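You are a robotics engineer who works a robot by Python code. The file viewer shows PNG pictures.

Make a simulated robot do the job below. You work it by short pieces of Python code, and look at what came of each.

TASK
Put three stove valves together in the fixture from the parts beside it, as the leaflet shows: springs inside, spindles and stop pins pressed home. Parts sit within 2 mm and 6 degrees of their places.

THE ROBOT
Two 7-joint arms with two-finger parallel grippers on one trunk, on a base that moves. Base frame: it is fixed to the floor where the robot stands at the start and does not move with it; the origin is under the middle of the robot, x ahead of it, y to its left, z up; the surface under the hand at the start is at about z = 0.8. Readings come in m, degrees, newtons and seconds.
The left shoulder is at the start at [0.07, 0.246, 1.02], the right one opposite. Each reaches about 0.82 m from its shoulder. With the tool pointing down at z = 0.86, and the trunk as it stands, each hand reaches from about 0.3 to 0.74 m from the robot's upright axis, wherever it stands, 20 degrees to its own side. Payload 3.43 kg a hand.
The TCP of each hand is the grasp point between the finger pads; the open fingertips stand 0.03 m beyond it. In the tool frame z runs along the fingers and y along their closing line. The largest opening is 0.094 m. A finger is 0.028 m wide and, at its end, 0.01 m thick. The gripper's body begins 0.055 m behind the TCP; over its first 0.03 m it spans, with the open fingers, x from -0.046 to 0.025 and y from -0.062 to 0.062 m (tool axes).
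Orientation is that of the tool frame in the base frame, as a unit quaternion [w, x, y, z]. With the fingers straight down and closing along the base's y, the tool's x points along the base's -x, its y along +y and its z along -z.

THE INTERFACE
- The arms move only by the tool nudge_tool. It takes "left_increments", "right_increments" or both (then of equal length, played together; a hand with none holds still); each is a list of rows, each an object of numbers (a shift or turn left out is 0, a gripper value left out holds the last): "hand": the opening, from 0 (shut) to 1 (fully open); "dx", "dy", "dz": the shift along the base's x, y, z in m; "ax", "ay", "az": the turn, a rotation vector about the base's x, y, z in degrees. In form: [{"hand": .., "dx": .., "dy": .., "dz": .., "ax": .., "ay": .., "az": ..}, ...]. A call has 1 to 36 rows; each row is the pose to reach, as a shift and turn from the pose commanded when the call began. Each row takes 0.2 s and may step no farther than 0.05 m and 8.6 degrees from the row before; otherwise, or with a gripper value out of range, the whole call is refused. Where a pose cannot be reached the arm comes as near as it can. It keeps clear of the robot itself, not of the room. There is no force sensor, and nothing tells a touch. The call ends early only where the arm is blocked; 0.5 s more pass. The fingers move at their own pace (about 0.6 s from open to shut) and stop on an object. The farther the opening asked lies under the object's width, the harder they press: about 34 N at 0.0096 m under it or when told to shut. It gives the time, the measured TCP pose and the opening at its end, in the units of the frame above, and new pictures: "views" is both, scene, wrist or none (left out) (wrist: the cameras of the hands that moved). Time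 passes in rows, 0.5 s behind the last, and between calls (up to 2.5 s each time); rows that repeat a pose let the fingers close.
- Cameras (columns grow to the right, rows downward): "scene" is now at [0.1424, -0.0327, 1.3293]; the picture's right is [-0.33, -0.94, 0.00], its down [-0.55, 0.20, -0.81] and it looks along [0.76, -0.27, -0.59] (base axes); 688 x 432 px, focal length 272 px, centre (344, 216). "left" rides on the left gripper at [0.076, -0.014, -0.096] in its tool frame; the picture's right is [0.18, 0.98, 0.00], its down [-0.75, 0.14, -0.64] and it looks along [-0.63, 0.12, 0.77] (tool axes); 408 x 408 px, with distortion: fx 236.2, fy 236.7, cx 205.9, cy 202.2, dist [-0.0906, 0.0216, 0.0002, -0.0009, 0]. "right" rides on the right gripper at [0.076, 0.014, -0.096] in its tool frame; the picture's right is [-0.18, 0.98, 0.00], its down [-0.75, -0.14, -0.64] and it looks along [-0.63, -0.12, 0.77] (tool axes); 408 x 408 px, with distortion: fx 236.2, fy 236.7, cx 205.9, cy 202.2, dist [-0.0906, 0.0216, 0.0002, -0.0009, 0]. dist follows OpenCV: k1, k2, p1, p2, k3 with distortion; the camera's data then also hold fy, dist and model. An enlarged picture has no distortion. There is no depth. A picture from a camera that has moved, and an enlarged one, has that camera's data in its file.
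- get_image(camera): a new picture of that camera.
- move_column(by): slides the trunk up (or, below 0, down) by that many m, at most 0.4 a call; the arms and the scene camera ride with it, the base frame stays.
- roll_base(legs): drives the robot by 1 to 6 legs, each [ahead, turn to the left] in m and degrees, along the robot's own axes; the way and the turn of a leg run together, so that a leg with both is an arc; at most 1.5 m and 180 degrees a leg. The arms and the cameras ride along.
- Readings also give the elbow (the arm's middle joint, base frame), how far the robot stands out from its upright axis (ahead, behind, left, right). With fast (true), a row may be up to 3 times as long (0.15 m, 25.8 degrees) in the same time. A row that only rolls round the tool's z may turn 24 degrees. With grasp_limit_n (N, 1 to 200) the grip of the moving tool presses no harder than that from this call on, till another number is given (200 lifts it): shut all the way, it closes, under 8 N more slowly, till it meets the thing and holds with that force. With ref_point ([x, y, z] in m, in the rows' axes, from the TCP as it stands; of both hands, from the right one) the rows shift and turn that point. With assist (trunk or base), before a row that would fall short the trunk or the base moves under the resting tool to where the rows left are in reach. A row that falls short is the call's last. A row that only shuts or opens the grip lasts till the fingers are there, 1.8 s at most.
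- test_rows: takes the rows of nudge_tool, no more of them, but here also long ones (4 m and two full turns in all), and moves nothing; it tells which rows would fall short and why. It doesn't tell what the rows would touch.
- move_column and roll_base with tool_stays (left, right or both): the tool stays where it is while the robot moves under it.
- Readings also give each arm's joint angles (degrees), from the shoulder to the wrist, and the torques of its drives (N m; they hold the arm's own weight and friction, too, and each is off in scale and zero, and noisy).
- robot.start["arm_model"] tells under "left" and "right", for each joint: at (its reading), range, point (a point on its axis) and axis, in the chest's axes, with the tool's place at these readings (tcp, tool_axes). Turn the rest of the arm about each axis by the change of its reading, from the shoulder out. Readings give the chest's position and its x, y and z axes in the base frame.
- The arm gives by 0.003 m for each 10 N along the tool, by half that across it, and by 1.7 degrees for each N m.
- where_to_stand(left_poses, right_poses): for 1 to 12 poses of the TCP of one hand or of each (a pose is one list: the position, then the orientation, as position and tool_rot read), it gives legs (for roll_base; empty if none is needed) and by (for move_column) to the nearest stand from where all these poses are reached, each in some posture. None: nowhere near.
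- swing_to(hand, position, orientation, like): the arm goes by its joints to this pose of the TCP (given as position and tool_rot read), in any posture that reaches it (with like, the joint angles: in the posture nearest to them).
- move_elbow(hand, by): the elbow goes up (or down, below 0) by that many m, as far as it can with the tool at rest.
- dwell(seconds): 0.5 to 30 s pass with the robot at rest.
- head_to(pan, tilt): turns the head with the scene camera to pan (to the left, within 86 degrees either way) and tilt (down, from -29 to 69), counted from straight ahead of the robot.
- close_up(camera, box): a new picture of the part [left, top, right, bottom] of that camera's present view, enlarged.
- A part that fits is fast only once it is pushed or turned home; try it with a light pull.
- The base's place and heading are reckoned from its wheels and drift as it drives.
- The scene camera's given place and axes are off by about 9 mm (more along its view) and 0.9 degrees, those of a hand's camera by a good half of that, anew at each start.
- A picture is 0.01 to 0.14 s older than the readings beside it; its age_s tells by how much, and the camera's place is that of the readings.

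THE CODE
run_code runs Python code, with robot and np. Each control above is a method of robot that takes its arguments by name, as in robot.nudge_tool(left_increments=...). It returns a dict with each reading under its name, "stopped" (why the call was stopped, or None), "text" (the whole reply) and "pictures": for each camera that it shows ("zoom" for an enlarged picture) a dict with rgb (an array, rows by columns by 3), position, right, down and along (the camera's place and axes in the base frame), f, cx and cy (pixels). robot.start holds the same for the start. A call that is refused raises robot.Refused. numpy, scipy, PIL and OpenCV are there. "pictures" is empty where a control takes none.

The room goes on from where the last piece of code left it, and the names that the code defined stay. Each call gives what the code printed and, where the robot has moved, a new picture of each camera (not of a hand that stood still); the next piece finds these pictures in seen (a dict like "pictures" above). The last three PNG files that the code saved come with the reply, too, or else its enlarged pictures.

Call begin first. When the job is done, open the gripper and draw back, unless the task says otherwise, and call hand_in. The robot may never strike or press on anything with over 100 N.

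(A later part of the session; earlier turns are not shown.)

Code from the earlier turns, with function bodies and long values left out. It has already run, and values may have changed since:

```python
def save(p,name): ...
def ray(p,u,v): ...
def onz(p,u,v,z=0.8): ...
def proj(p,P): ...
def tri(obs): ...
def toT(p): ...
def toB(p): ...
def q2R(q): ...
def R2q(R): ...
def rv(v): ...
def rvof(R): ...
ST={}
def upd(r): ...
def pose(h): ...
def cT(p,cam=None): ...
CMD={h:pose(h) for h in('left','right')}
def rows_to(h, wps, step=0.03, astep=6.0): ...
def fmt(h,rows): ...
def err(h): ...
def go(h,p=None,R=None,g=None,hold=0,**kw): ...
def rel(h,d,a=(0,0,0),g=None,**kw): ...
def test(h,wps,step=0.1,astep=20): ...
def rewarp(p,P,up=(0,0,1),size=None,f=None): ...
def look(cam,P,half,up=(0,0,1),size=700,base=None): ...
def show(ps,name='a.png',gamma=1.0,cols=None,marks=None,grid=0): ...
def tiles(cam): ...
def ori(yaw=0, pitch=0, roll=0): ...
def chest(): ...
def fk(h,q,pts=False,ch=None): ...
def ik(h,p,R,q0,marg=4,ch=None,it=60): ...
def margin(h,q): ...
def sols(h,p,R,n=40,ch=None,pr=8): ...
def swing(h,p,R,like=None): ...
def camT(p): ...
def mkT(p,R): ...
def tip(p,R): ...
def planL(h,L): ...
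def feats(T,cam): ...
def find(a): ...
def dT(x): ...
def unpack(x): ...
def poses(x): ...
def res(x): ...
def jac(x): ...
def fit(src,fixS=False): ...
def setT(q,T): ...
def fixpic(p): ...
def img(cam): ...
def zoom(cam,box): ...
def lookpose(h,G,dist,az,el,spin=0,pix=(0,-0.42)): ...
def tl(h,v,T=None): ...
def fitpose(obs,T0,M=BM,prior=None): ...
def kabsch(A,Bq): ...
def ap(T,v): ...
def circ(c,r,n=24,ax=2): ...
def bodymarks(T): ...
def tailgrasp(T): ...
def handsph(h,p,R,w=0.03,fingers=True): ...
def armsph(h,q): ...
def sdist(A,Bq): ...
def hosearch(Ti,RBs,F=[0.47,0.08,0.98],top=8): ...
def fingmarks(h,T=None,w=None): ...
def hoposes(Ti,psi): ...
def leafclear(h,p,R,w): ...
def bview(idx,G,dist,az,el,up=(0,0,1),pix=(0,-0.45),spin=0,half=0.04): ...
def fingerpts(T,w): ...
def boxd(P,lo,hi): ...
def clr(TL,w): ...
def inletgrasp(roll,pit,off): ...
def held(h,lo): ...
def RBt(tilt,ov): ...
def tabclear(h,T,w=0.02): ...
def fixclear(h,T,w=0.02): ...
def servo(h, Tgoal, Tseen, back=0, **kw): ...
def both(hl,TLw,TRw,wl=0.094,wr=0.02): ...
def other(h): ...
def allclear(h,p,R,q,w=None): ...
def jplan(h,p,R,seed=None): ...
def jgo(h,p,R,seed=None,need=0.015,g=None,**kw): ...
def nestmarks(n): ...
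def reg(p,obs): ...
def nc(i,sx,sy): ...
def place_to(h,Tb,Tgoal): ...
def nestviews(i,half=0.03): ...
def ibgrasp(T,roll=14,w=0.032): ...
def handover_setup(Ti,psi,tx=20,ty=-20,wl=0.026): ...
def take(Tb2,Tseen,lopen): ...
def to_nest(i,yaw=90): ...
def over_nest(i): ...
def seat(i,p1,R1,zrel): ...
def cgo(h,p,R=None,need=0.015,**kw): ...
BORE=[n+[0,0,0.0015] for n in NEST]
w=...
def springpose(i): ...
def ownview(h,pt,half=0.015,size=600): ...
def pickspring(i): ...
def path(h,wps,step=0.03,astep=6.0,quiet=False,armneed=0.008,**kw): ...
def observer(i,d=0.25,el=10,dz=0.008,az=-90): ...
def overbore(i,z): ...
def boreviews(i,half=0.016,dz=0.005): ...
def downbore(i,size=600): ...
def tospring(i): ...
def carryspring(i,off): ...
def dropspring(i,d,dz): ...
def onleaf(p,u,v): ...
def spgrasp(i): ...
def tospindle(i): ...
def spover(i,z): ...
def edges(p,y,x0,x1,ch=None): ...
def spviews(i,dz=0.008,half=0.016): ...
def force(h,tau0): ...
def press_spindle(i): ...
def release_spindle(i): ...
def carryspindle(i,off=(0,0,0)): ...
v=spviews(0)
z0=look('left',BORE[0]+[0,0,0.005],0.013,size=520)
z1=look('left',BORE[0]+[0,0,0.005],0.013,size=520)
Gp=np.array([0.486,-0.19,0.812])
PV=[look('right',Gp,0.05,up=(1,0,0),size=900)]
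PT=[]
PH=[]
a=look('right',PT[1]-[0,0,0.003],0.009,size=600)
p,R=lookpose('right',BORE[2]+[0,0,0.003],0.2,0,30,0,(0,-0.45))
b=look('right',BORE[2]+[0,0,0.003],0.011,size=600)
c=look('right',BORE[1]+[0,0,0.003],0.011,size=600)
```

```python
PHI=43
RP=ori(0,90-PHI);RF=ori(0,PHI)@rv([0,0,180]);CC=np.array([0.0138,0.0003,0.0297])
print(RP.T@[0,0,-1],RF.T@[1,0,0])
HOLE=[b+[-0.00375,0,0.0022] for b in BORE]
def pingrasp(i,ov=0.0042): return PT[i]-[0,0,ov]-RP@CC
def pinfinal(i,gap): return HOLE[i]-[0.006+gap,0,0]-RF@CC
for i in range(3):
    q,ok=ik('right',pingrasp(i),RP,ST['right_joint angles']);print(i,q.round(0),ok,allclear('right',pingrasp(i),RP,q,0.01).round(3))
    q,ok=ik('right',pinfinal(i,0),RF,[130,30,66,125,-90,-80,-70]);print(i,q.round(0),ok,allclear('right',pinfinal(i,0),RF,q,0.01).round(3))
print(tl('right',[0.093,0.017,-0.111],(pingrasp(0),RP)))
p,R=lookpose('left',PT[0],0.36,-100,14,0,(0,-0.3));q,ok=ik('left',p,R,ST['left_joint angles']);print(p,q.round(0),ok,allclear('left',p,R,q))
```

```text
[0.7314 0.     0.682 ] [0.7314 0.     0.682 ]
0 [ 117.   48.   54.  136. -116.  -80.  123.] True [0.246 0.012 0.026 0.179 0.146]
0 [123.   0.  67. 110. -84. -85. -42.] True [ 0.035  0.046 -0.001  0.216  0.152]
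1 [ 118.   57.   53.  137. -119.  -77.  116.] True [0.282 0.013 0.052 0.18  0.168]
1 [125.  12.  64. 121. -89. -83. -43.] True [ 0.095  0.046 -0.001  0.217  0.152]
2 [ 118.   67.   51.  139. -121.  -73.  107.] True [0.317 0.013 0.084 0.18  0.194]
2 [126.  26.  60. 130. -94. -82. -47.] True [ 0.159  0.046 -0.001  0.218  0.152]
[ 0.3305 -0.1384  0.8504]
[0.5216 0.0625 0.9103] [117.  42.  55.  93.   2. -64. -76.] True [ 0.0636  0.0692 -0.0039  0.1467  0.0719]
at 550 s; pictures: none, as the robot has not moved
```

```python
jgo('right',pingrasp(0)+[-0.01,0,0.07],RP,g=0.09)
go('right',pingrasp(0)+[0,0,0.008],step=0.012,hold=2)
def pinobs(i):
    p,R=lookpose('left',PT[i],0.40,-113,13,0,(0,-0.3));jgo('left',p,R,seed=[115,50,55,80,10,-70,-85])
pinobs(0)
def pinviews(i):
    return [look('left',PT[i],0.014,size=700),look('right',PT[i],0.012,size=700)]
v=pinviews(0);show(v,'a.png',grid=50,gamma=0.8)
```

```text
Traceback (most recent call last):
  File "code113", line 2, in <module>
    jgo('right',pingrasp(0)+[-0.01,0,0.07],RP,g=0.09)
    ~~~^^^^^^^^^^^^^^^^^^^^^^^^^^^^^^^^^^^^^^^^^^^^^^
  File "code50", line 23, in jgo
    w,c=jplan(h,p,R,seed);assert c>need
        ~~~~~^^^^^^^^^^^^
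  File "code50", line 14, in jplan
    assert ok,('no ik',q1)
           ^^
AssertionError: ('no ik', array([ 125.9808,   51.4868,   60.6147,  138.    , -100.5008,  -83.0691,  116.9415]))
at 550 s; pictures: none, as the robot has not moved
```

```python
z0=ST['chest position'][2]
r=upd(robot.move_column(by=0.12));print(ST['chest position'],z0)
for h in CMD:
    CMD[h]=(CMD[h][0]+[0,0,0.12],CMD[h][1]);print(h,err(h))
jgo('right',pingrasp(0)+[-0.01,0,0.07],RP,g=0.09)
go('right',pingrasp(0)+[0,0,0.009],step=0.012,hold=2)
def pinobs(i):
    p,R=lookpose('left',PT[i],0.40,-113,13,0,(0,-0.3));jgo('left',p,R,seed=[115,50,55,80,10,-70,-85])
pinobs(0)
def pinviews(i):
    return [look('left',PT[i],0.014,size=700),look('right',PT[i],0.012,size=700)]
v=pinviews(0);show(v,'a.png',grid=50,gamma=0.8)
```

```text
[0.2039, 0.1338, 1.1396] 1.0191
left (array([ 0.1949, -0.6011, -0.3931]), array([ 0.103 , -0.1772,  0.0883]))
right (array([-0.3811,  0.0681, -0.4288]), array([ 0.0269,  0.0549, -0.0093]))
plan [ 111.   46.   50.  135. -126.  -80.  130.] clear arm,table,fix,leaf,rack [0.193 0.082 0.012 0.222 0.15 ]
Traceback (most recent call last):
  File "code114", line 6, in <module>
    jgo('right',pingrasp(0)+[-0.01,0,0.07],RP,g=0.09)
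    ~~~^^^^^^^^^^^^^^^^^^^^^^^^^^^^^^^^^^^^^^^^^^^^^^
  File "code50", line 23, in jgo
    w,c=jplan(h,p,R,seed);assert c>need
                                 ^^^^^^
AssertionError
at 552 s; pictures: scene, right, left
```

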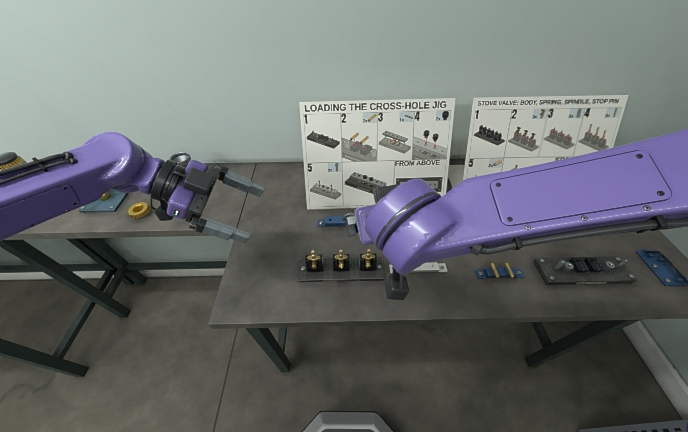

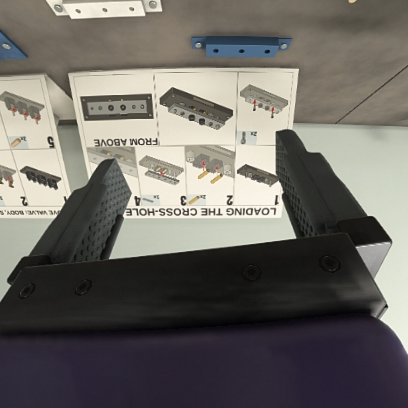

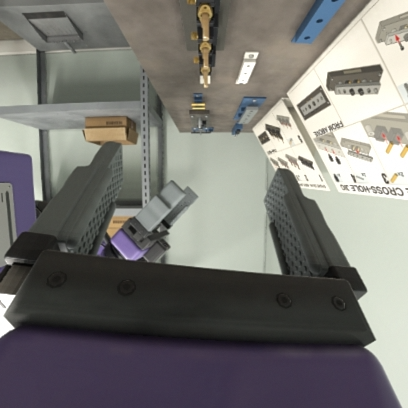

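```python
go('right',g=0.09,hold=4)
jgo('right',pingrasp(0)+[0,0,0.06],RP)
go('right',pingrasp(0)+[0,0,0.009],step=0.012,hold=2)
def pinobs(i):
    p,R=lookpose('left',PT[i],0.40,-113,13,0,(0,-0.3));jgo('left',p,R,seed=[115,50,55,80,10,-70,-85])
pinobs(0)
def pinviews(i):
    return [look('left',PT[i],0.014,size=700),look('right',PT[i],0.012,size=700)]
v=pinviews(0);show(v,'a.png',grid=50,gamma=0.8)
```

```text
right at [ 0.4374 -0.0686  1.0681] err mm [ 0.3  -0.27 -0.33] deg [ 0.03  0.05 -0.01] w 0.0092
plan [ 109.   45.   50.  132. -128.  -78.  130.] clear arm,table,fix,leaf,rack [0.19  0.072 0.048 0.209 0.155]
right at [ 0.4739 -0.1541  0.9013] err mm [-1.25  1.33 -1.4 ] deg [-0.02  0.04  0.2 ] w 0.0092
right at [ 0.474 -0.155  0.852] err mm [-1.11  0.4   0.3 ] deg [-0.02  0.04  0.2 ] w 0.0092
plan [ 95.  25.  56.  55.  16. -90. -91.] clear arm,table,fix,leaf,rack [0.188 0.072 0.02  0.087 0.052]
left at [0.585  0.0862 0.9147] err mm [-0.52 -0.35 -0.78] deg [0.06 0.12 0.18] w 0.0941
at 559 s; pictures: scene, right, left, a.png
```

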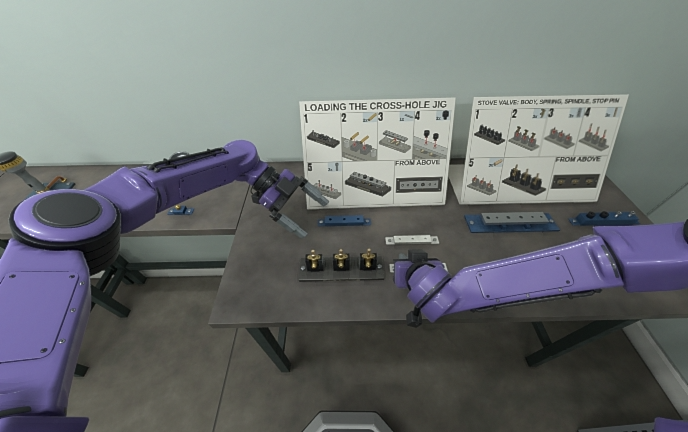

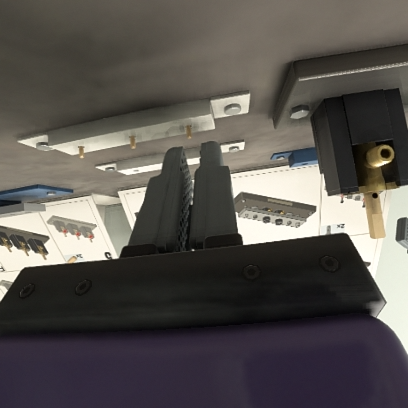

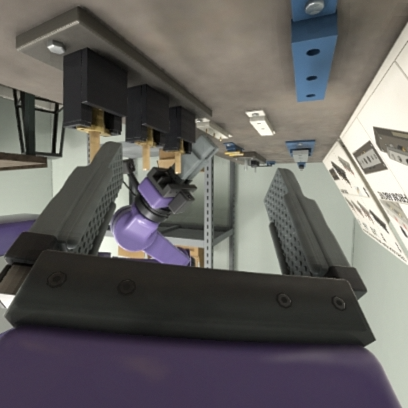

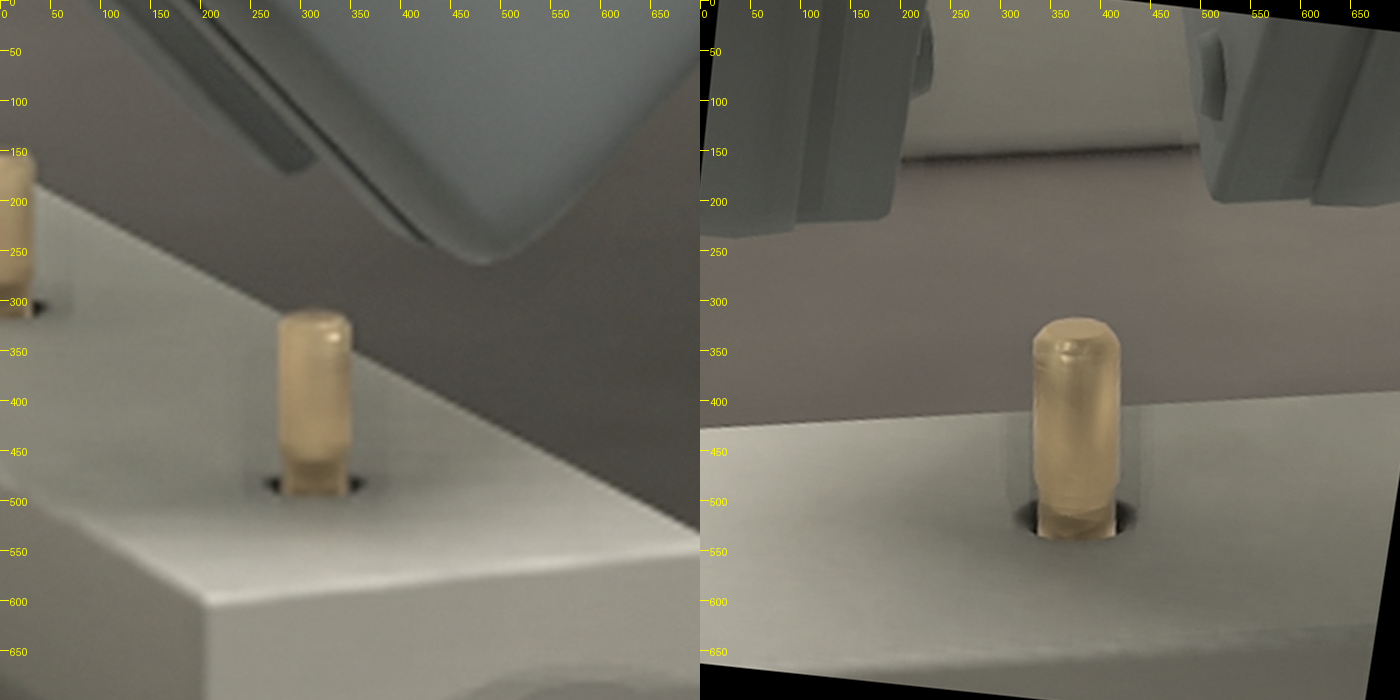

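```python
def pinoff(v,top,cr,cl):
    t,e0=tri([(v[0],*top[0]),(v[1],*top[1])]);a,e1=tri([(v[0],*cr[0]),(v[1],*cr[1])]);b,e2=tri([(v[0],*cl[0]),(v[1],*cl[1])])
    print('top',t,e0,'right corner',((a-t)*1000).round(2),e1,'left corner',((b-t)*1000).round(2),e2)
    return np.array([a[0],(a[1]+b[1])/2,a[2]])-t
d=pinoff(v,((315,318),(376,329)),((295,175),(517,203)),((425,246),(190,219)));print(d*1000)
rel('right',[-d[0],-d[1],0])
rel('right',[0,0,-d[2]-0.004],step=0.002,hold=1)
v=pinviews(0);show(v,'a.png',grid=50,gamma=0.8)
```

```text
top [ 0.4883 -0.1563  0.8173] [0.38, 0.38] right corner [-1.11 -4.68  4.77] [0.46, 0.46] left corner [-1.75  6.69  4.49] [0.01, 0.01]
[-1.1055  1.0056  4.7689]
right at [ 0.4761 -0.157   0.8523] err mm [-0.17 -0.53  0.6 ] deg [-0.02  0.31  0.01] w 0.0092
right at [ 0.4765 -0.1567  0.8433] err mm [ 0.27 -0.28  0.37] deg [0.12 0.09 0.15] w 0.0092
at 561 s; pictures: scene, right, a.png
```

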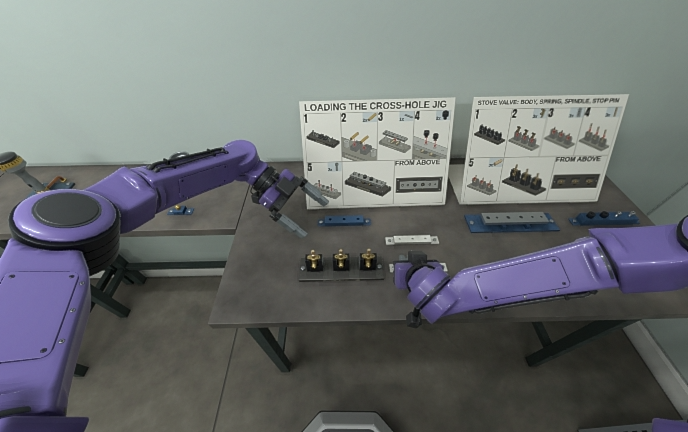

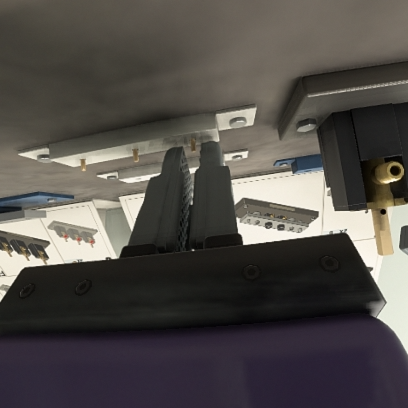

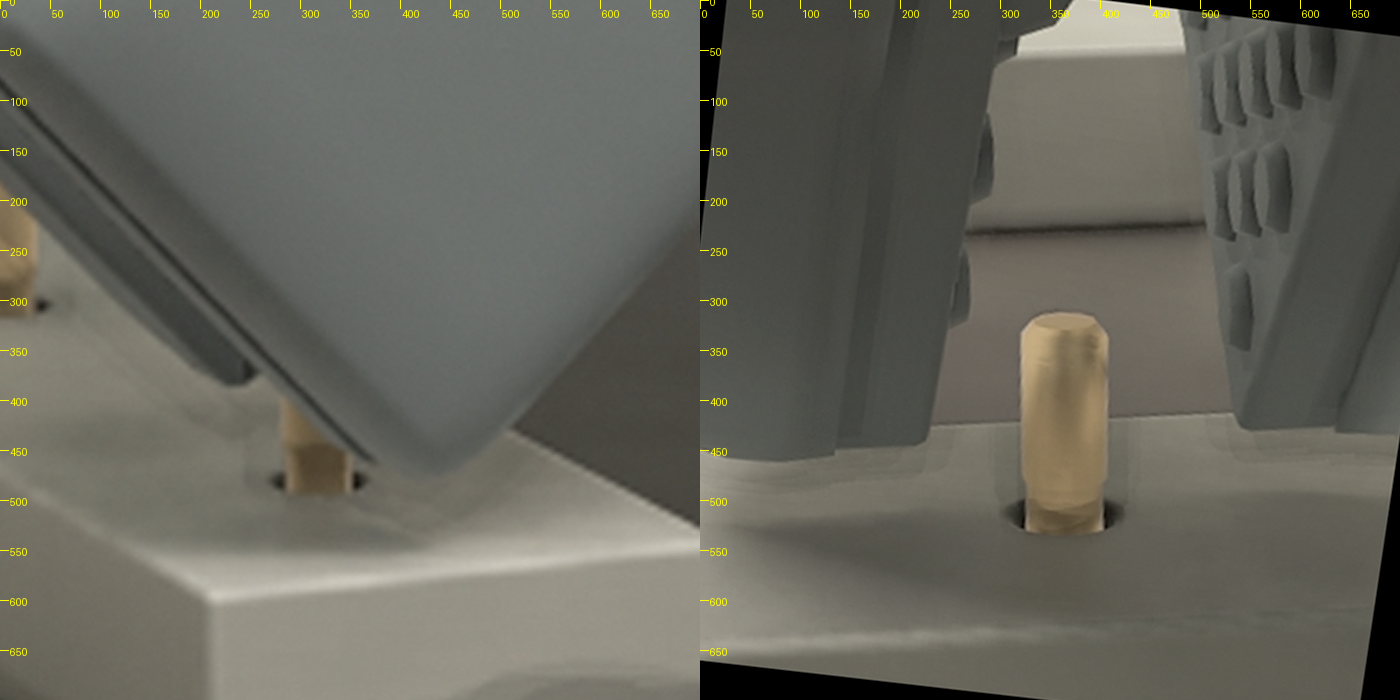

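```python
d=pinoff(v,((320,315),(364,323)),((233,386),(541,429)),((366,461),(226,443)));print(d*1000)
rel('right',[-d[0],-d[1],-d[2]-0.0042],hold=1)
go('right',g=0.004,hold=6,grasp_limit_n=10)
v1=pinviews(0)
rel('right',[0,0,0.002],step=0.001);upd(robot.dwell(seconds=2));print(ST['right_width'])
v2=pinviews(0);show(v1+v2,'a.png',grid=50,gamma=0.8,cols=2)
```

```text
top [ 0.4883 -0.1559  0.8176] [0.34, 0.34] right corner [ 1.06 -6.49 -4.32] [0.47, 0.47] left corner [ 0.21  4.9  -4.55] [0.03, 0.03]
[ 1.0587 -0.7965 -4.3224]
right at [ 0.4754 -0.1566  0.8427] err mm [ 0.2  -0.99 -0.35] deg [0.12 0.09 0.15] w 0.0092
right at [ 0.4758 -0.1574  0.8424] err mm [ 0.57 -1.73 -0.65] deg [0.03 0.05 0.1 ] w 0.0023
right at [ 0.4758 -0.1559  0.8459] err mm [ 0.62 -0.24  0.85] deg [-0.03  0.03 -0.04] w 0.0023
0.0023
at 566 s; pictures: scene, right, a.png
```

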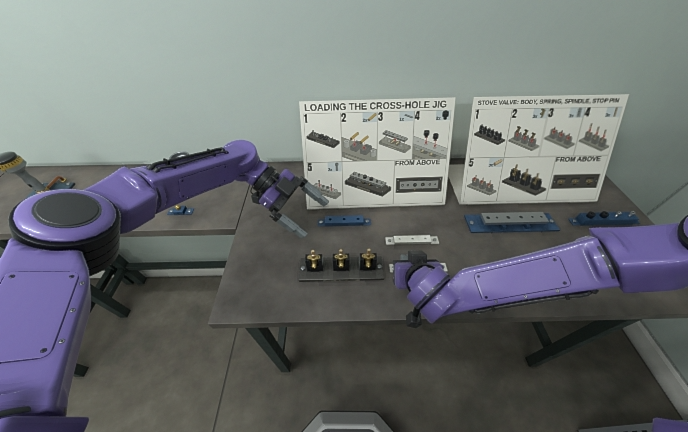

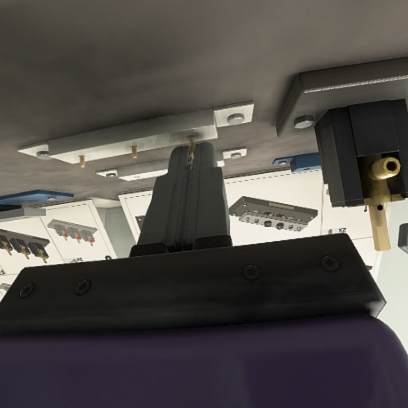

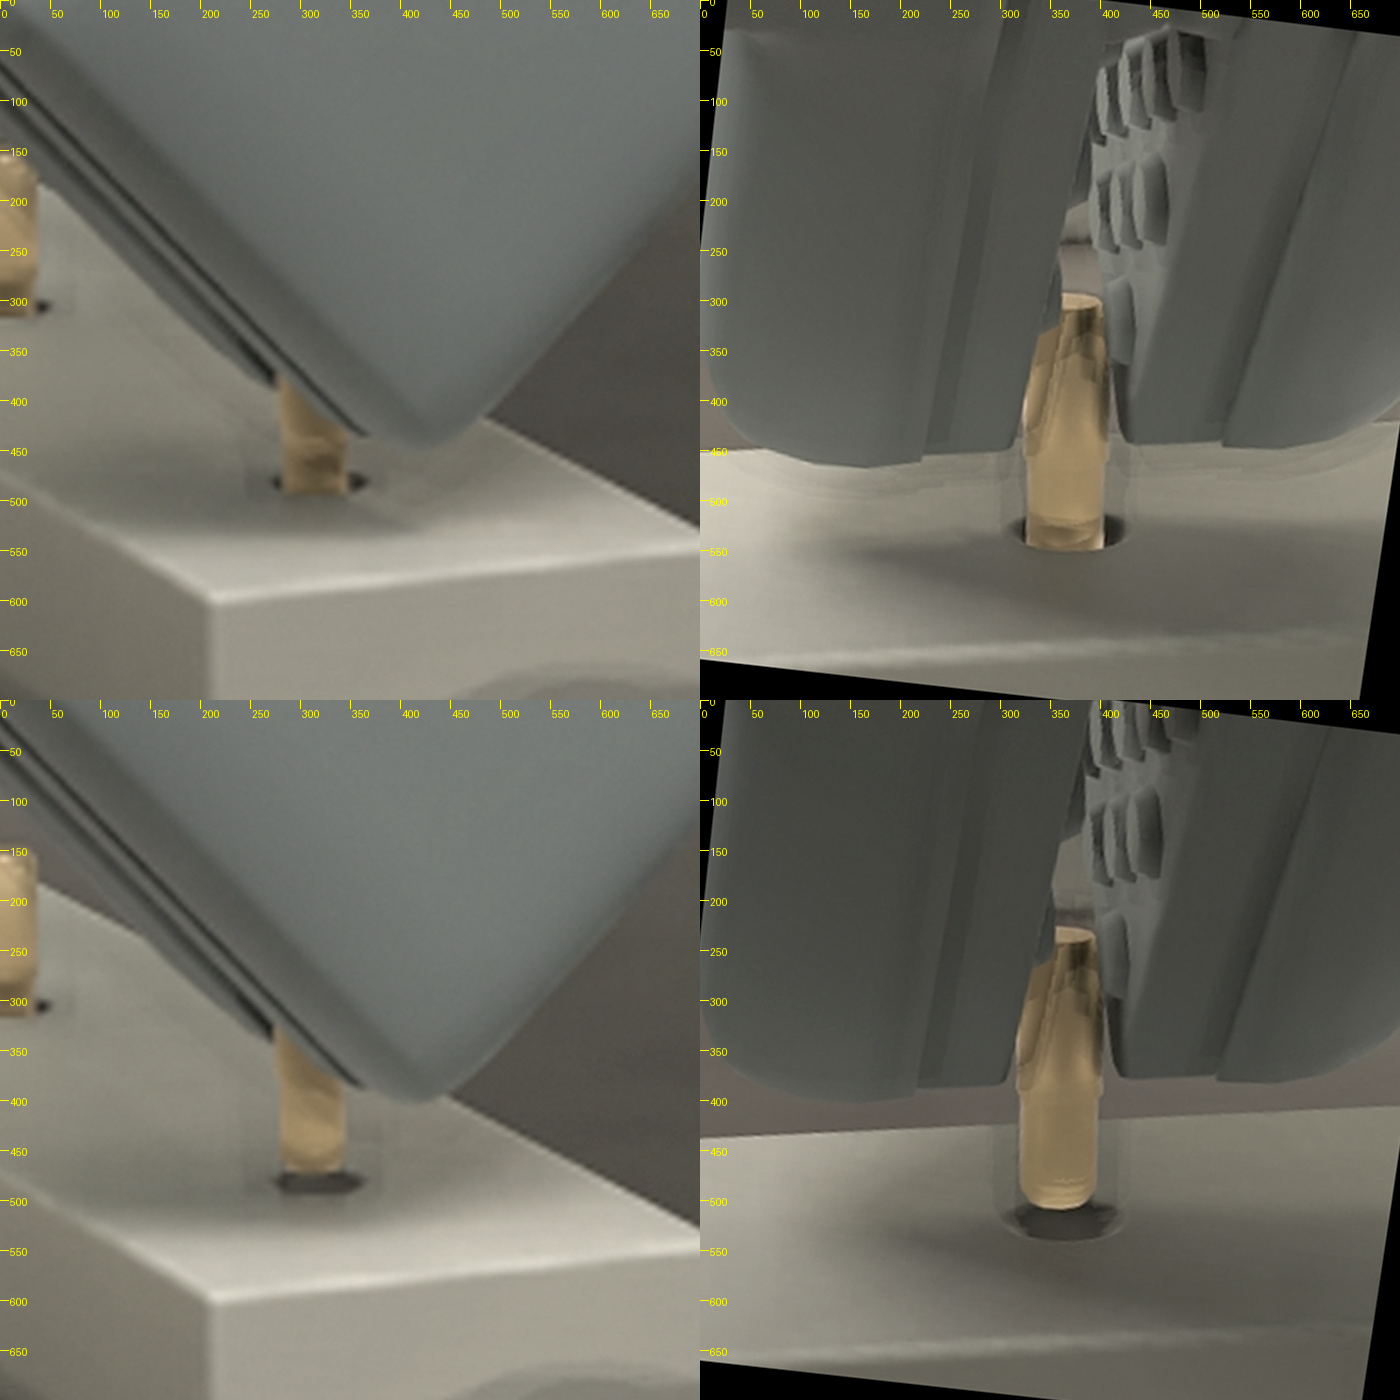

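```python
print(pose('right'), CMD['right'])
print(ST.keys() if hasattr(ST,'keys') else type(ST))
```

```text
(array([ 0.4758, -0.1559,  0.8459]), array([[-0.6824,  0.0007,  0.731 ],
       [ 0.0001,  1.    , -0.0008],
       [-0.731 , -0.0005, -0.6824]])) (array([ 0.4752, -0.1557,  0.8451]), array([[-0.682 ,  0.    ,  0.7314],
       [ 0.    ,  1.    ,  0.    ],
       [-0.7314,  0.    , -0.682 ]]))
dict_keys(['stopped', 'clock', 'left_position', 'left_tool_rot', 'left_width', 'left_joint angles', 'left_joint torques', 'left_elbow', 'right_position', 'right_tool_rot', 'right_width', 'right_joint angles', 'right_joint torques', 'right_elbow', 'trunk travel left (down, up)', 'robot x, y, heading', 'stands out', 'chest position', 'chest axes', 'head pan, tilt', "left joints allow a turn about the tool's z of", "right joints allow a turn about the tool's z of", 'right hand out of reach, approached as far as the arm can'])
at 566 s; pictures: none, as the robot has not moved
```

```python
rel('right',[0,0,0.012],step=0.004,hold=2)
C=tl('right',CC)
a=look('left',C,0.014,size=700); b=look('right',C,0.012,size=700)
show([a,b],'a.png',gamma=0.7,grid=50)
print(ST['right_width'],ST['right_joint angles'])
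```

```text
right at [ 0.4745 -0.1549  0.8568] err mm [-0.72  0.72 -0.25] deg [-0.03  0.03 -0.04] w 0.0023
0.0023 [103.1, 41.8, 47.6, 128.6, -135.3, -77.5, 133.9]
at 568 s; pictures: scene, right, a.png
```

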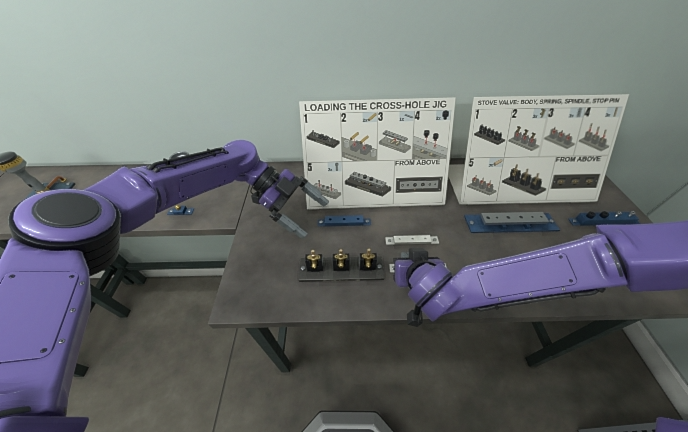

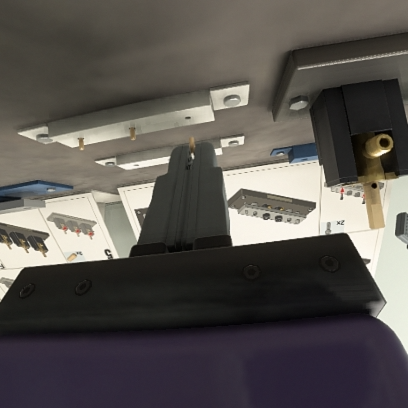

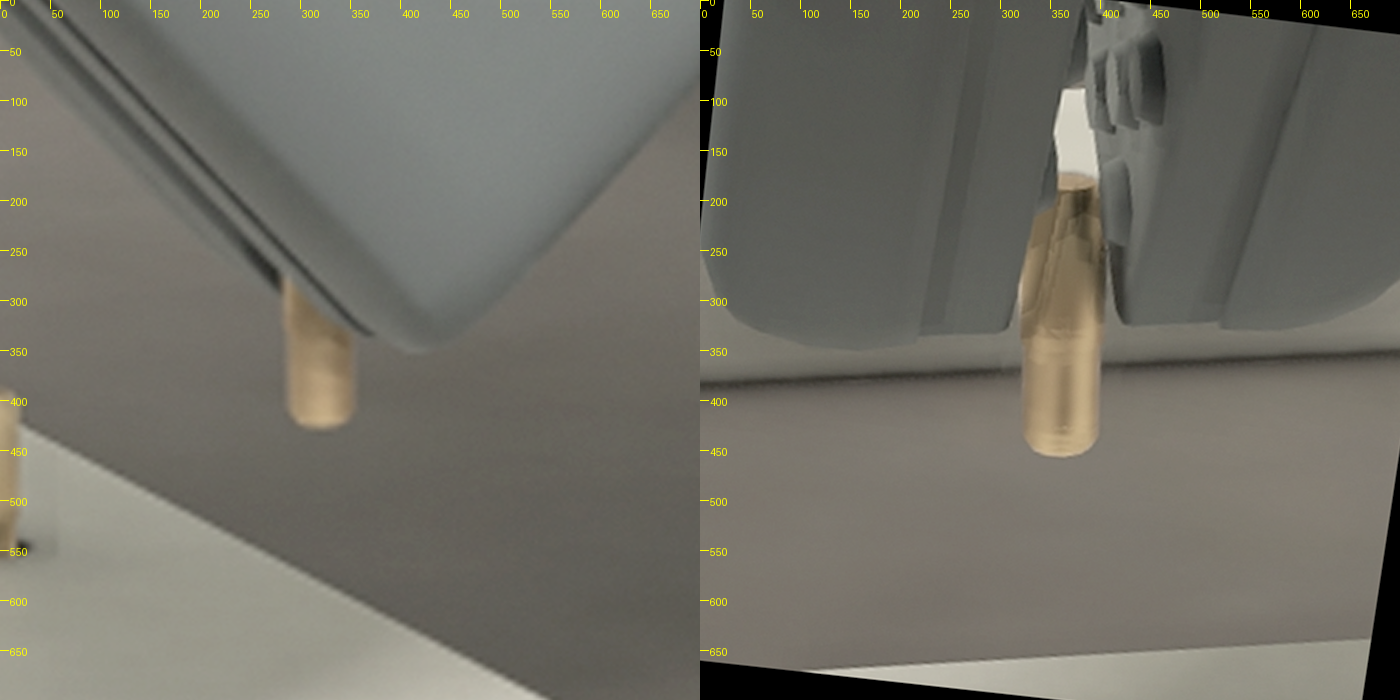

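```python
tip,e=tri([(a,321,424),(b,361,450)]);print(tip,e)
T=pose('right');print('tip in tool',T[1].T@(tip-T[0]), 'minus CC in RP frame',(RP@(T[1].T@(tip-T[0])-CC)*1000).round(2))
go('right',np.array([0.44,-0.16,0.92]),RP,step=0.012,hold=1)
print(pinfinal(2,0.04))
w,c=jplan('right',pinfinal(2,0.04)+[0,-0.04,0.04],RF,seed=[125,12,64,121,-89,-83,-43])
for x in w: print(x[0].round(3),(x[0]+x[1]@CC).round(3))
```

```text
[ 0.4875 -0.1553  0.8229] [0.44, 0.44]
tip in tool [ 0.0158 -0.0003  0.0327] minus CC in RP frame [ 0.79 -0.64 -3.52]
right at [ 0.4392 -0.1608  0.921 ] err mm [-0.84 -0.83  1.  ] deg [-0.03  0.03 -0.04] w 0.0023
[ 0.4077 -0.0617  0.8768]
Traceback (most recent call last):
  File "code120", line 5, in <module>
    w,c=jplan('right',pinfinal(2,0.04)+[0,-0.04,0.04],RF,seed=[125,12,64,121,-89,-83,-43])
        ~~~~~^^^^^^^^^^^^^^^^^^^^^^^^^^^^^^^^^^^^^^^^^^^^^^^^^^^^^^^^^^^^^^^^^^^^^^^^^^^^^
  File "code50", line 14, in jplan
    assert ok,('no ik',q1)
           ^^
AssertionError: ('no ik', array([ 120.881 ,   25.8308,   48.2778,  138.    , -110.6827,  -82.3492,  -33.0587]))
at 569 s; pictures: scene, right
```

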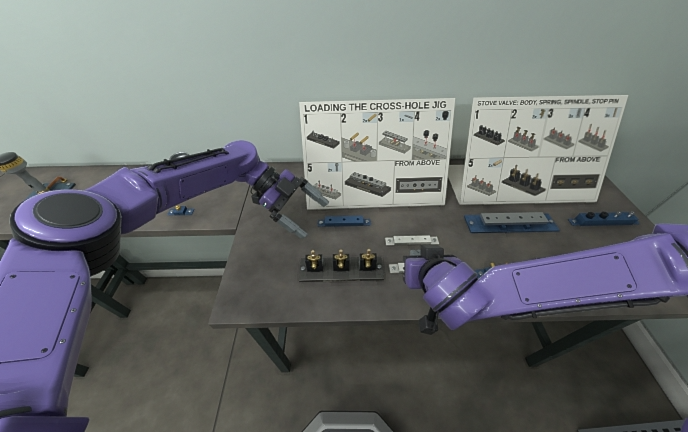

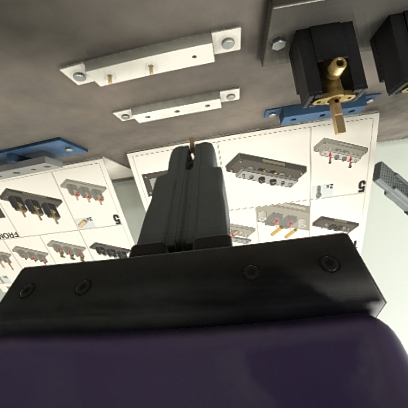

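```python
sd=[125,12,64,121,-89,-83,-43]
for p in [np.array([0.46,-0.14,0.91]),np.array([0.45,-0.13,0.90]),pinfinal(2,0.02)+[0,-0.04,0.01],pinfinal(2,0.02),pinfinal(2,0.0),pinfinal(1,0.015),pinfinal(0,0.015)]:
    q,ok=ik('right',p,RF,sd,marg=3);print(p,ok,q.round(0),np.round(allclear('right',p,RF,q),3))
print([j['range'] for j in robot.start['arm_model']['right']['joints']] if 'joints' in robot.start['arm_model']['right'] else robot.start['arm_model']['right'])
print(ST['right_joint angles'])
```

```text
[ 0.46 -0.14  0.91] True [ 119.   37.   44.  134. -120.  -74.  -47.] [0.196 0.079 0.043 0.226 0.164]
[ 0.45 -0.13  0.9 ] True [ 118.   33.   44.  134. -120.  -75.  -42.] [0.19  0.069 0.033 0.229 0.166]
[ 0.4277 -0.1017  0.8868] True [ 117.   25.   45.  134. -118.  -79.  -32.] [0.179 0.056 0.022 0.241 0.176]
[ 0.4277 -0.0617  0.8768] True [ 115.   15.   48.  129. -114.  -81.  -28.] [0.152 0.046 0.019 0.236 0.172]
[ 0.4477 -0.0617  0.8768] True [ 114.   16.   48.  126. -115.  -78.  -32.] [ 0.136  0.046 -0.001  0.219  0.152]
[0.4327 0.0039 0.8768] True [ 113.    3.   52.  119. -106.  -81.  -28.] [0.1   0.046 0.014 0.23  0.167]
[0.4327 0.0698 0.8768] True [111.  -8.  56. 108. -99. -82. -29.] [0.068 0.046 0.014 0.229 0.167]
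{'at': [169.6, 42.69, 45.53, 109.17, 2.5, -117.09, 85.32], 'range': [[-66.0, 170.0], [-23.0, 147.0], [-147.0, 147.0], [2.0, 144.0], [-164.0, 164.0], [-164.0, 164.0], [-172.0, 172.0]], 'point': [[0.0699, -0.1771, 0.0001], [0.0699, -0.2463, 0.0001], [0.0814, -0.3052, 0.0629], [0.1313, -0.427, 0.2198], [0.2164, -0.3641, 0.2534], [0.3733, -0.2007, 0.2745], [0.3734, -0.2007, 0.2195]], 'axis': [[0.0, -1.0, 0.0], [0.9836, 0.0, -0.1804], [0.1326, -0.678, 0.723], [-0.6162, 0.5149, 0.5959], [0.6897, 0.7181, 0.0928], [0.8637, -0.0686, -0.4993], [0.0011, 0.001, -1.0]], 'slides': [False, False, False, False, False, False, False], 'tcp': [0.3735, -0.2006, 0.0845], 'tool_axes': [[-1.0, -0.0018, -0.0011], [-0.0018, 1.0, 0.001], [0.0011, 0.001, -1.0]]}
[111.8, 49.1, 49.9, 140.4, -125.5, -83.6, 131.2]
at 569 s; pictures: none, as the robot has not moved
```

```python
go('right',np.array([0.46,-0.15,0.915]),RP,step=0.012,hold=1)
w,c=jplan('right',np.array([0.46,-0.14,0.91]),RF,seed=[119,37,44,134,-120,-74,-47])
print(c)
for x in w: print(x[0].round(3),(x[0]+x[1]@CC).round(3))
if c>0.02:
    jgo('right',np.array([0.46,-0.14,0.91]),RF,seed=[119,37,44,134,-120,-74,-47])
    print(ST['right_joint angles'],ST['right_width'])
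    show([ownview('right',CC,0.012,700)],'a.png',gamma=0.7,grid=50)
```

```text
right at [ 0.4591 -0.1497  0.9156] err mm [-0.87  0.27  0.6 ] deg [-0.03  0.03 -0.04] w 0.0023
plan [ 119.   37.   45.  134. -120.  -74.  -47.] clear arm,table,fix,leaf,rack [0.191 0.078 0.04  0.226 0.164]
0.039943089421657876
[ 0.46  -0.148  0.914] [ 0.472 -0.151  0.884]
[ 0.46  -0.147  0.914] [ 0.473 -0.153  0.885]
[ 0.46  -0.146  0.913] [ 0.474 -0.155  0.885]
[ 0.459 -0.145  0.913] [ 0.476 -0.156  0.887]
[ 0.459 -0.144  0.912] [ 0.478 -0.157  0.889]
[ 0.459 -0.143  0.912] [ 0.48  -0.156  0.891]
[ 0.459 -0.142  0.912] [ 0.483 -0.155  0.893]
[ 0.459 -0.141  0.911] [ 0.485 -0.153  0.894]
[ 0.46  -0.141  0.911] [ 0.487 -0.151  0.896]
[ 0.46  -0.14   0.911] [ 0.489 -0.148  0.897]
[ 0.46 -0.14  0.91] [ 0.49  -0.144  0.898]
[ 0.46 -0.14  0.91] [ 0.49  -0.14   0.898]
plan [ 119.   37.   45.  134. -120.  -74.  -47.] clear arm,table,fix,leaf,rack [0.191 0.078 0.04  0.226 0.164]
right at [ 0.4601 -0.1392  0.9094] err mm [ 0.12  0.83 -0.6 ] deg [ 0.18 -0.11 -0.18] w 0.0023
[141.9, 4.9, 24.9, 133.4, -128.5, -47.2, -21.2] 0.0023
at 578 s; pictures: scene, right, a.png
```

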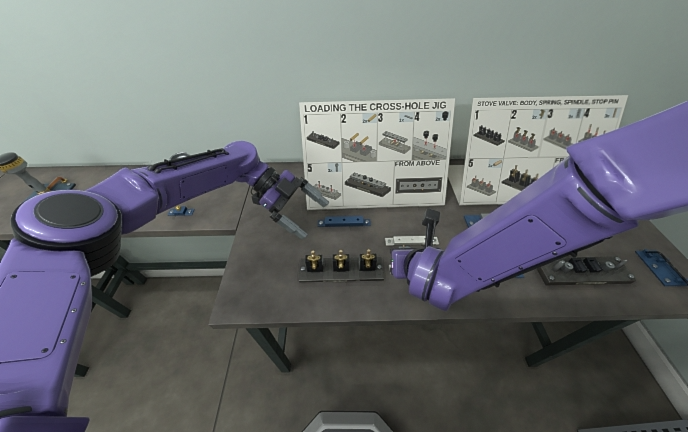

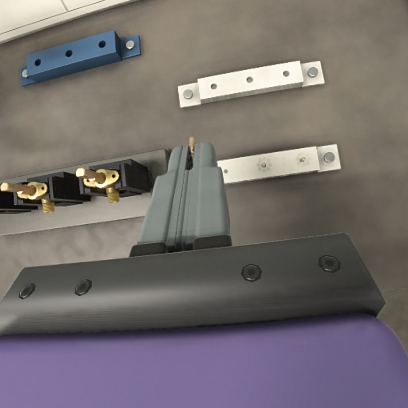

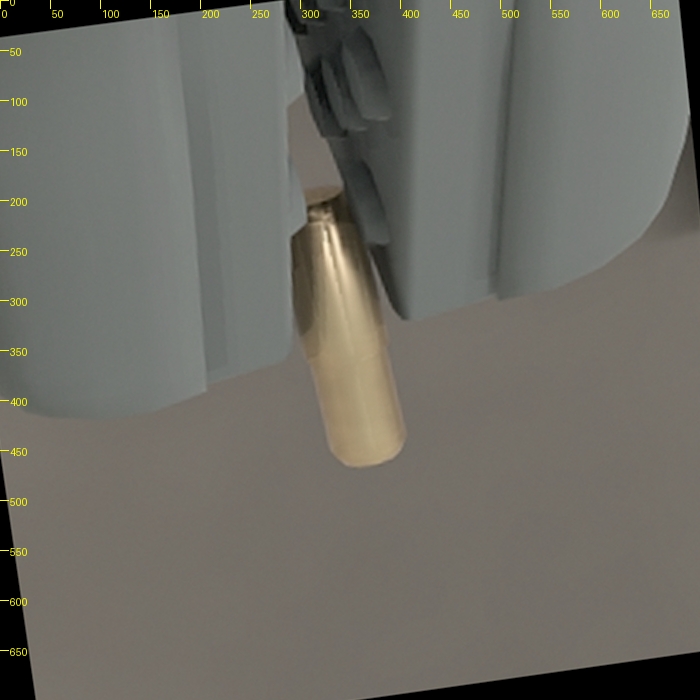

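```python
observer(2,d=0.25,el=6,dz=0.004,az=-84)
p=pinfinal(2,0.015)
path('right',[(p+[0,-0.035,0.012],RF,None),(p,RF,None,2)],step=0.012)
print(ST['right_joint angles'],ST['left_joint angles'])
def insviews(i,half=0.016,dx=-0.006):
    G=HOLE[i]+[dx,0,0]
    return [look('left',G,half,size=800),look('right',G,half,up=(1,0,0),size=800)]
v=insviews(2,0.02,-0.01);show(v,'a.png',gamma=0.7,grid=50,marks=[HOLE[2]])
```

```text
plan [ 98.  55.  59. 112. -23. -28. -81.] clear arm,table,fix,leaf,rack [ 0.108  0.046 -0.008  0.099  0.036]
Traceback (most recent call last):
  File "code123", line 1, in <module>
    observer(2,d=0.25,el=6,dz=0.004,az=-84)
    ~~~~~~~~^^^^^^^^^^^^^^^^^^^^^^^^^^^^^^^
  File "code81", line 14, in observer
    p,R=lookpose('left',BORE[i]+[0,0,dz],d,az,el,0,(0,-0.25));jgo('left',p,R,seed=[120,60,60,105,-10,-60,-55])
                                                              ~~~^^^^^^^^^^^^^^^^^^^^^^^^^^^^^^^^^^^^^^^^^^^^^
  File "code50", line 23, in jgo
    w,c=jplan(h,p,R,seed);assert c>need
                                 ^^^^^^
AssertionError
at 578 s; pictures: none, as the robot has not moved
```

```python
for i in (2,1,0):
  for d in (0.25,0.28,0.30):
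    for el in (4,8):
      for pix in ((0,-0.25),(0,-0.4),(0.3,-0.25),(-0.3,-0.25)):
        p,R=lookpose('left',BORE[i]+[0,0,0.004],d,-84,el,0,pix)
        q,ok=ik('left',p,R,[120,60,60,105,-10,-60,-55],marg=6)
        c=np.round(allclear('left',p,R,q),3)
        if ok and c.min()>0.012: print(i,d,el,pix,p.round(3),c)
print(ST['left_width'])
```

```text
2 0.25 4 (0, -0.25) [0.471 0.059 0.907] [0.11  0.047 0.015 0.185 0.108]
2 0.25 4 (0, -0.4) [0.47  0.063 0.924] [0.107 0.045 0.027 0.195 0.119]
2 0.25 8 (0, -0.25) [0.471 0.056 0.915] [0.106 0.066 0.019 0.188 0.111]
2 0.25 8 (0, -0.4) [0.471 0.059 0.933] [0.102 0.063 0.033 0.198 0.123]
2 0.28 4 (0, -0.25) [0.468 0.089 0.909] [0.136 0.049 0.013 0.188 0.114]
2 0.28 4 (0, -0.4) [0.467 0.093 0.926] [0.135 0.047 0.026 0.198 0.125]
2 0.28 8 (0, -0.25) [0.468 0.086 0.919] [0.132 0.07  0.018 0.192 0.118]
2 0.28 8 (0, -0.4) [0.468 0.089 0.937] [0.13  0.068 0.035 0.202 0.129]
2 0.3 4 (0, -0.4) [0.465 0.113 0.927] [0.154 0.048 0.027 0.2   0.133]
2 0.3 8 (0, -0.25) [0.466 0.105 0.922] [0.15  0.073 0.019 0.195 0.125]
2 0.3 8 (0, -0.4) [0.466 0.108 0.939] [0.149 0.07  0.036 0.205 0.137]
1 0.25 4 (0, -0.25) [0.471 0.125 0.907] [0.172 0.047 0.021 0.184 0.122]
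1 0.25 4 (0, -0.4) [0.47  0.129 0.924] [0.171 0.045 0.032 0.194 0.133]
1 0.25 8 (0, -0.25) [0.471 0.122 0.915] [0.168 0.066 0.022 0.187 0.124]
1 0.25 8 (0, -0.4) [0.471 0.125 0.933] [0.166 0.063 0.036 0.197 0.135]
1 0.28 4 (0, -0.25) [0.468 0.155 0.909] [0.2   0.049 0.041 1.    0.141]
1 0.28 4 (0, -0.4) [0.467 0.159 0.926] [0.199 0.047 0.053 1.    0.151]
1 0.28 4 (0.3, -0.25) [0.43  0.157 0.907] [0.197 0.049 0.028 0.225 0.169]
1 0.28 4 (-0.3, -0.25) [0.504 0.162 0.907] [0.203 0.05  0.029 0.238 0.131]
1 0.28 8 (0, -0.25) [0.468 0.151 0.919] [0.196 0.07  0.043 0.2   0.143]
1 0.28 8 (0, -0.4) [0.468 0.154 0.937] [0.195 0.068 0.055 1.    0.153]
1 0.28 8 (0.3, -0.25) [0.431 0.154 0.918] [0.192 0.07  0.029 0.229 0.17 ]
1 0.28 8 (-0.3, -0.25) [0.505 0.159 0.918] [0.199 0.07  0.03  0.242 0.134]
1 0.3 4 (0, -0.25) [0.466 0.174 0.91 ] [0.218 0.051 0.058 1.    0.155]
1 0.3 4 (0, -0.4) [0.465 0.179 0.927] [0.218 0.048 0.071 1.    0.165]
1 0.3 4 (0.3, -0.25) [0.428 0.177 0.908] [0.215 0.051 0.046 1.    0.18 ]
1 0.3 4 (-0.3, -0.25) [0.502 0.182 0.908] [0.221 0.051 0.049 1.    0.148]
1 0.3 8 (0, -0.25) [0.466 0.171 0.922] [0.214 0.073 0.059 1.    0.157]
1 0.3 8 (0, -0.4) [0.466 0.174 0.939] [0.214 0.07  0.072 1.    0.168]
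1 0.3 8 (0.3, -0.25) [0.429 0.173 0.92 ] [0.209 0.073 0.048 1.    0.182]
1 0.3 8 (-0.3, -0.25) [0.503 0.179 0.921] [0.217 0.073 0.048 1.    0.15 ]
0 0.25 4 (0, -0.25) [0.471 0.191 0.907] [0.236 0.047 0.073 1.    0.162]
0 0.25 4 (0, -0.4) [0.47  0.195 0.924] [0.235 0.045 0.085 1.    0.172]
0 0.25 4 (0.3, -0.25) [0.433 0.193 0.905] [0.232 0.047 0.059 1.    0.184]
0 0.25 4 (-0.3, -0.25) [0.508 0.198 0.905] [0.238 0.048 0.063 1.    0.158]
0 0.25 8 (0, -0.25) [0.471 0.188 0.915] [0.232 0.066 0.072 1.    0.163]
0 0.25 8 (0, -0.4) [0.471 0.191 0.933] [0.231 0.063 0.084 1.    0.172]
0 0.25 8 (0.3, -0.25) [0.434 0.19  0.913] [0.228 0.066 0.058 1.    0.184]
0 0.25 8 (-0.3, -0.25) [0.508 0.196 0.914] [0.235 0.066 0.061 1.    0.158]
0 0.28 4 (0, -0.25) [0.468 0.22  0.909] [0.264 0.049 0.101 1.    0.186]
0 0.28 4 (0, -0.4) [0.467 0.225 0.926] [0.264 0.047 0.112 1.    0.196]
0 0.28 4 (0.3, -0.25) [0.43  0.223 0.907] [0.259 0.049 0.089 1.    0.206]
0 0.28 4 (-0.3, -0.25) [0.504 0.228 0.907] [0.266 0.05  0.093 1.    0.185]
0 0.28 8 (0, -0.25) [0.468 0.217 0.919] [0.261 0.07  0.1   1.    0.187]
0 0.28 8 (0, -0.4) [0.468 0.22  0.937] [0.26  0.068 0.111 1.    0.197]
0 0.28 8 (0.3, -0.25) [0.431 0.22  0.918] [0.255 0.07  0.088 1.    0.206]
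0 0.28 8 (-0.3, -0.25) [0.505 0.225 0.918] [0.262 0.07  0.091 1.    0.186]
0 0.3 4 (0, -0.25) [0.466 0.24  0.91 ] [0.283 0.051 0.12  1.    0.203]
0 0.3 4 (0, -0.4) [0.465 0.245 0.927] [0.284 0.048 0.131 1.    0.213]
0 0.3 4 (0.3, -0.25) [0.428 0.243 0.908] [0.278 0.051 0.108 1.    0.221]
0 0.3 4 (-0.3, -0.25) [0.502 0.248 0.908] [0.284 0.051 0.113 1.    0.204]
0 0.3 8 (0, -0.25) [0.466 0.237 0.922] [0.279 0.073 0.119 1.    0.204]
0 0.3 8 (0, -0.4) [0.466 0.24  0.939] [0.279 0.07  0.13  1.    0.214]
0 0.3 8 (0.3, -0.25) [0.429 0.239 0.92 ] [0.273 0.073 0.107 1.    0.222]
0 0.3 8 (-0.3, -0.25) [0.503 0.245 0.921] [0.28  0.073 0.111 1.    0.205]
0.0941
at 578 s; pictures: none, as the robot has not moved
```

```python
def obs2(i,d=0.25,el=6,az=-84,pix=(0,-0.33)):
    return lookpose('left',BORE[i]+[0,0,0.004],d,az,el,0,pix)
po,Ro=obs2(2)
rel('left',[0,0,0.04])
jgo('left',po+[0,0.01,0.05],Ro,seed=[120,60,60,105,-10,-60,-55])
cgo('left',po,Ro)
p=pinfinal(2,0.015)
path('right',[(p+[0,-0.035,0.012],RF,None),(p,RF,None,2)],step=0.012)
print(ST['right_joint angles'],ST['left_joint angles'])
def insviews(i,half=0.016,dx=-0.006):
    G=HOLE[i]+[dx,0,0]
    return [look('left',G,half,size=800),look('right',G,half,up=(1,0,0),size=800)]
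v=insviews(2,0.02,-0.01);show(v,'a.png',gamma=0.7,grid=50,marks=[HOLE[2]])
```

```text
left at [0.586  0.0876 0.9536] err mm [ 0.44  0.99 -1.88] deg [0.04 0.28 0.37] w 0.0941
plan [103.  61.  61. 115. -18. -34. -78.] clear arm,table,fix,leaf,rack [0.108 0.093 0.018 0.125 0.08 ]
left at [0.4714 0.0704 0.9707] err mm [0.51 1.04 0.22] deg [-0.23  0.03 -0.04] w 0.0941
clear [0.105 0.055 0.023 0.192 0.115]
left at [0.4693 0.0581 0.9201] err mm [-1.54 -1.21 -0.38] deg [-0.32 -0.15  0.06] w 0.0941
right at [ 0.4318 -0.0623  0.8774] err mm [-0.95 -0.61  0.59] deg [ 0.09  0.13 -0.17] w 0.0023
[134.4, -8.0, 35.5, 128.0, -116.2, -56.4, -14.2] [102.8, 54.3, 52.8, 111.5, -2.6, -28.0, -99.1]
at 585 s; pictures: scene, right, left, a.png
```

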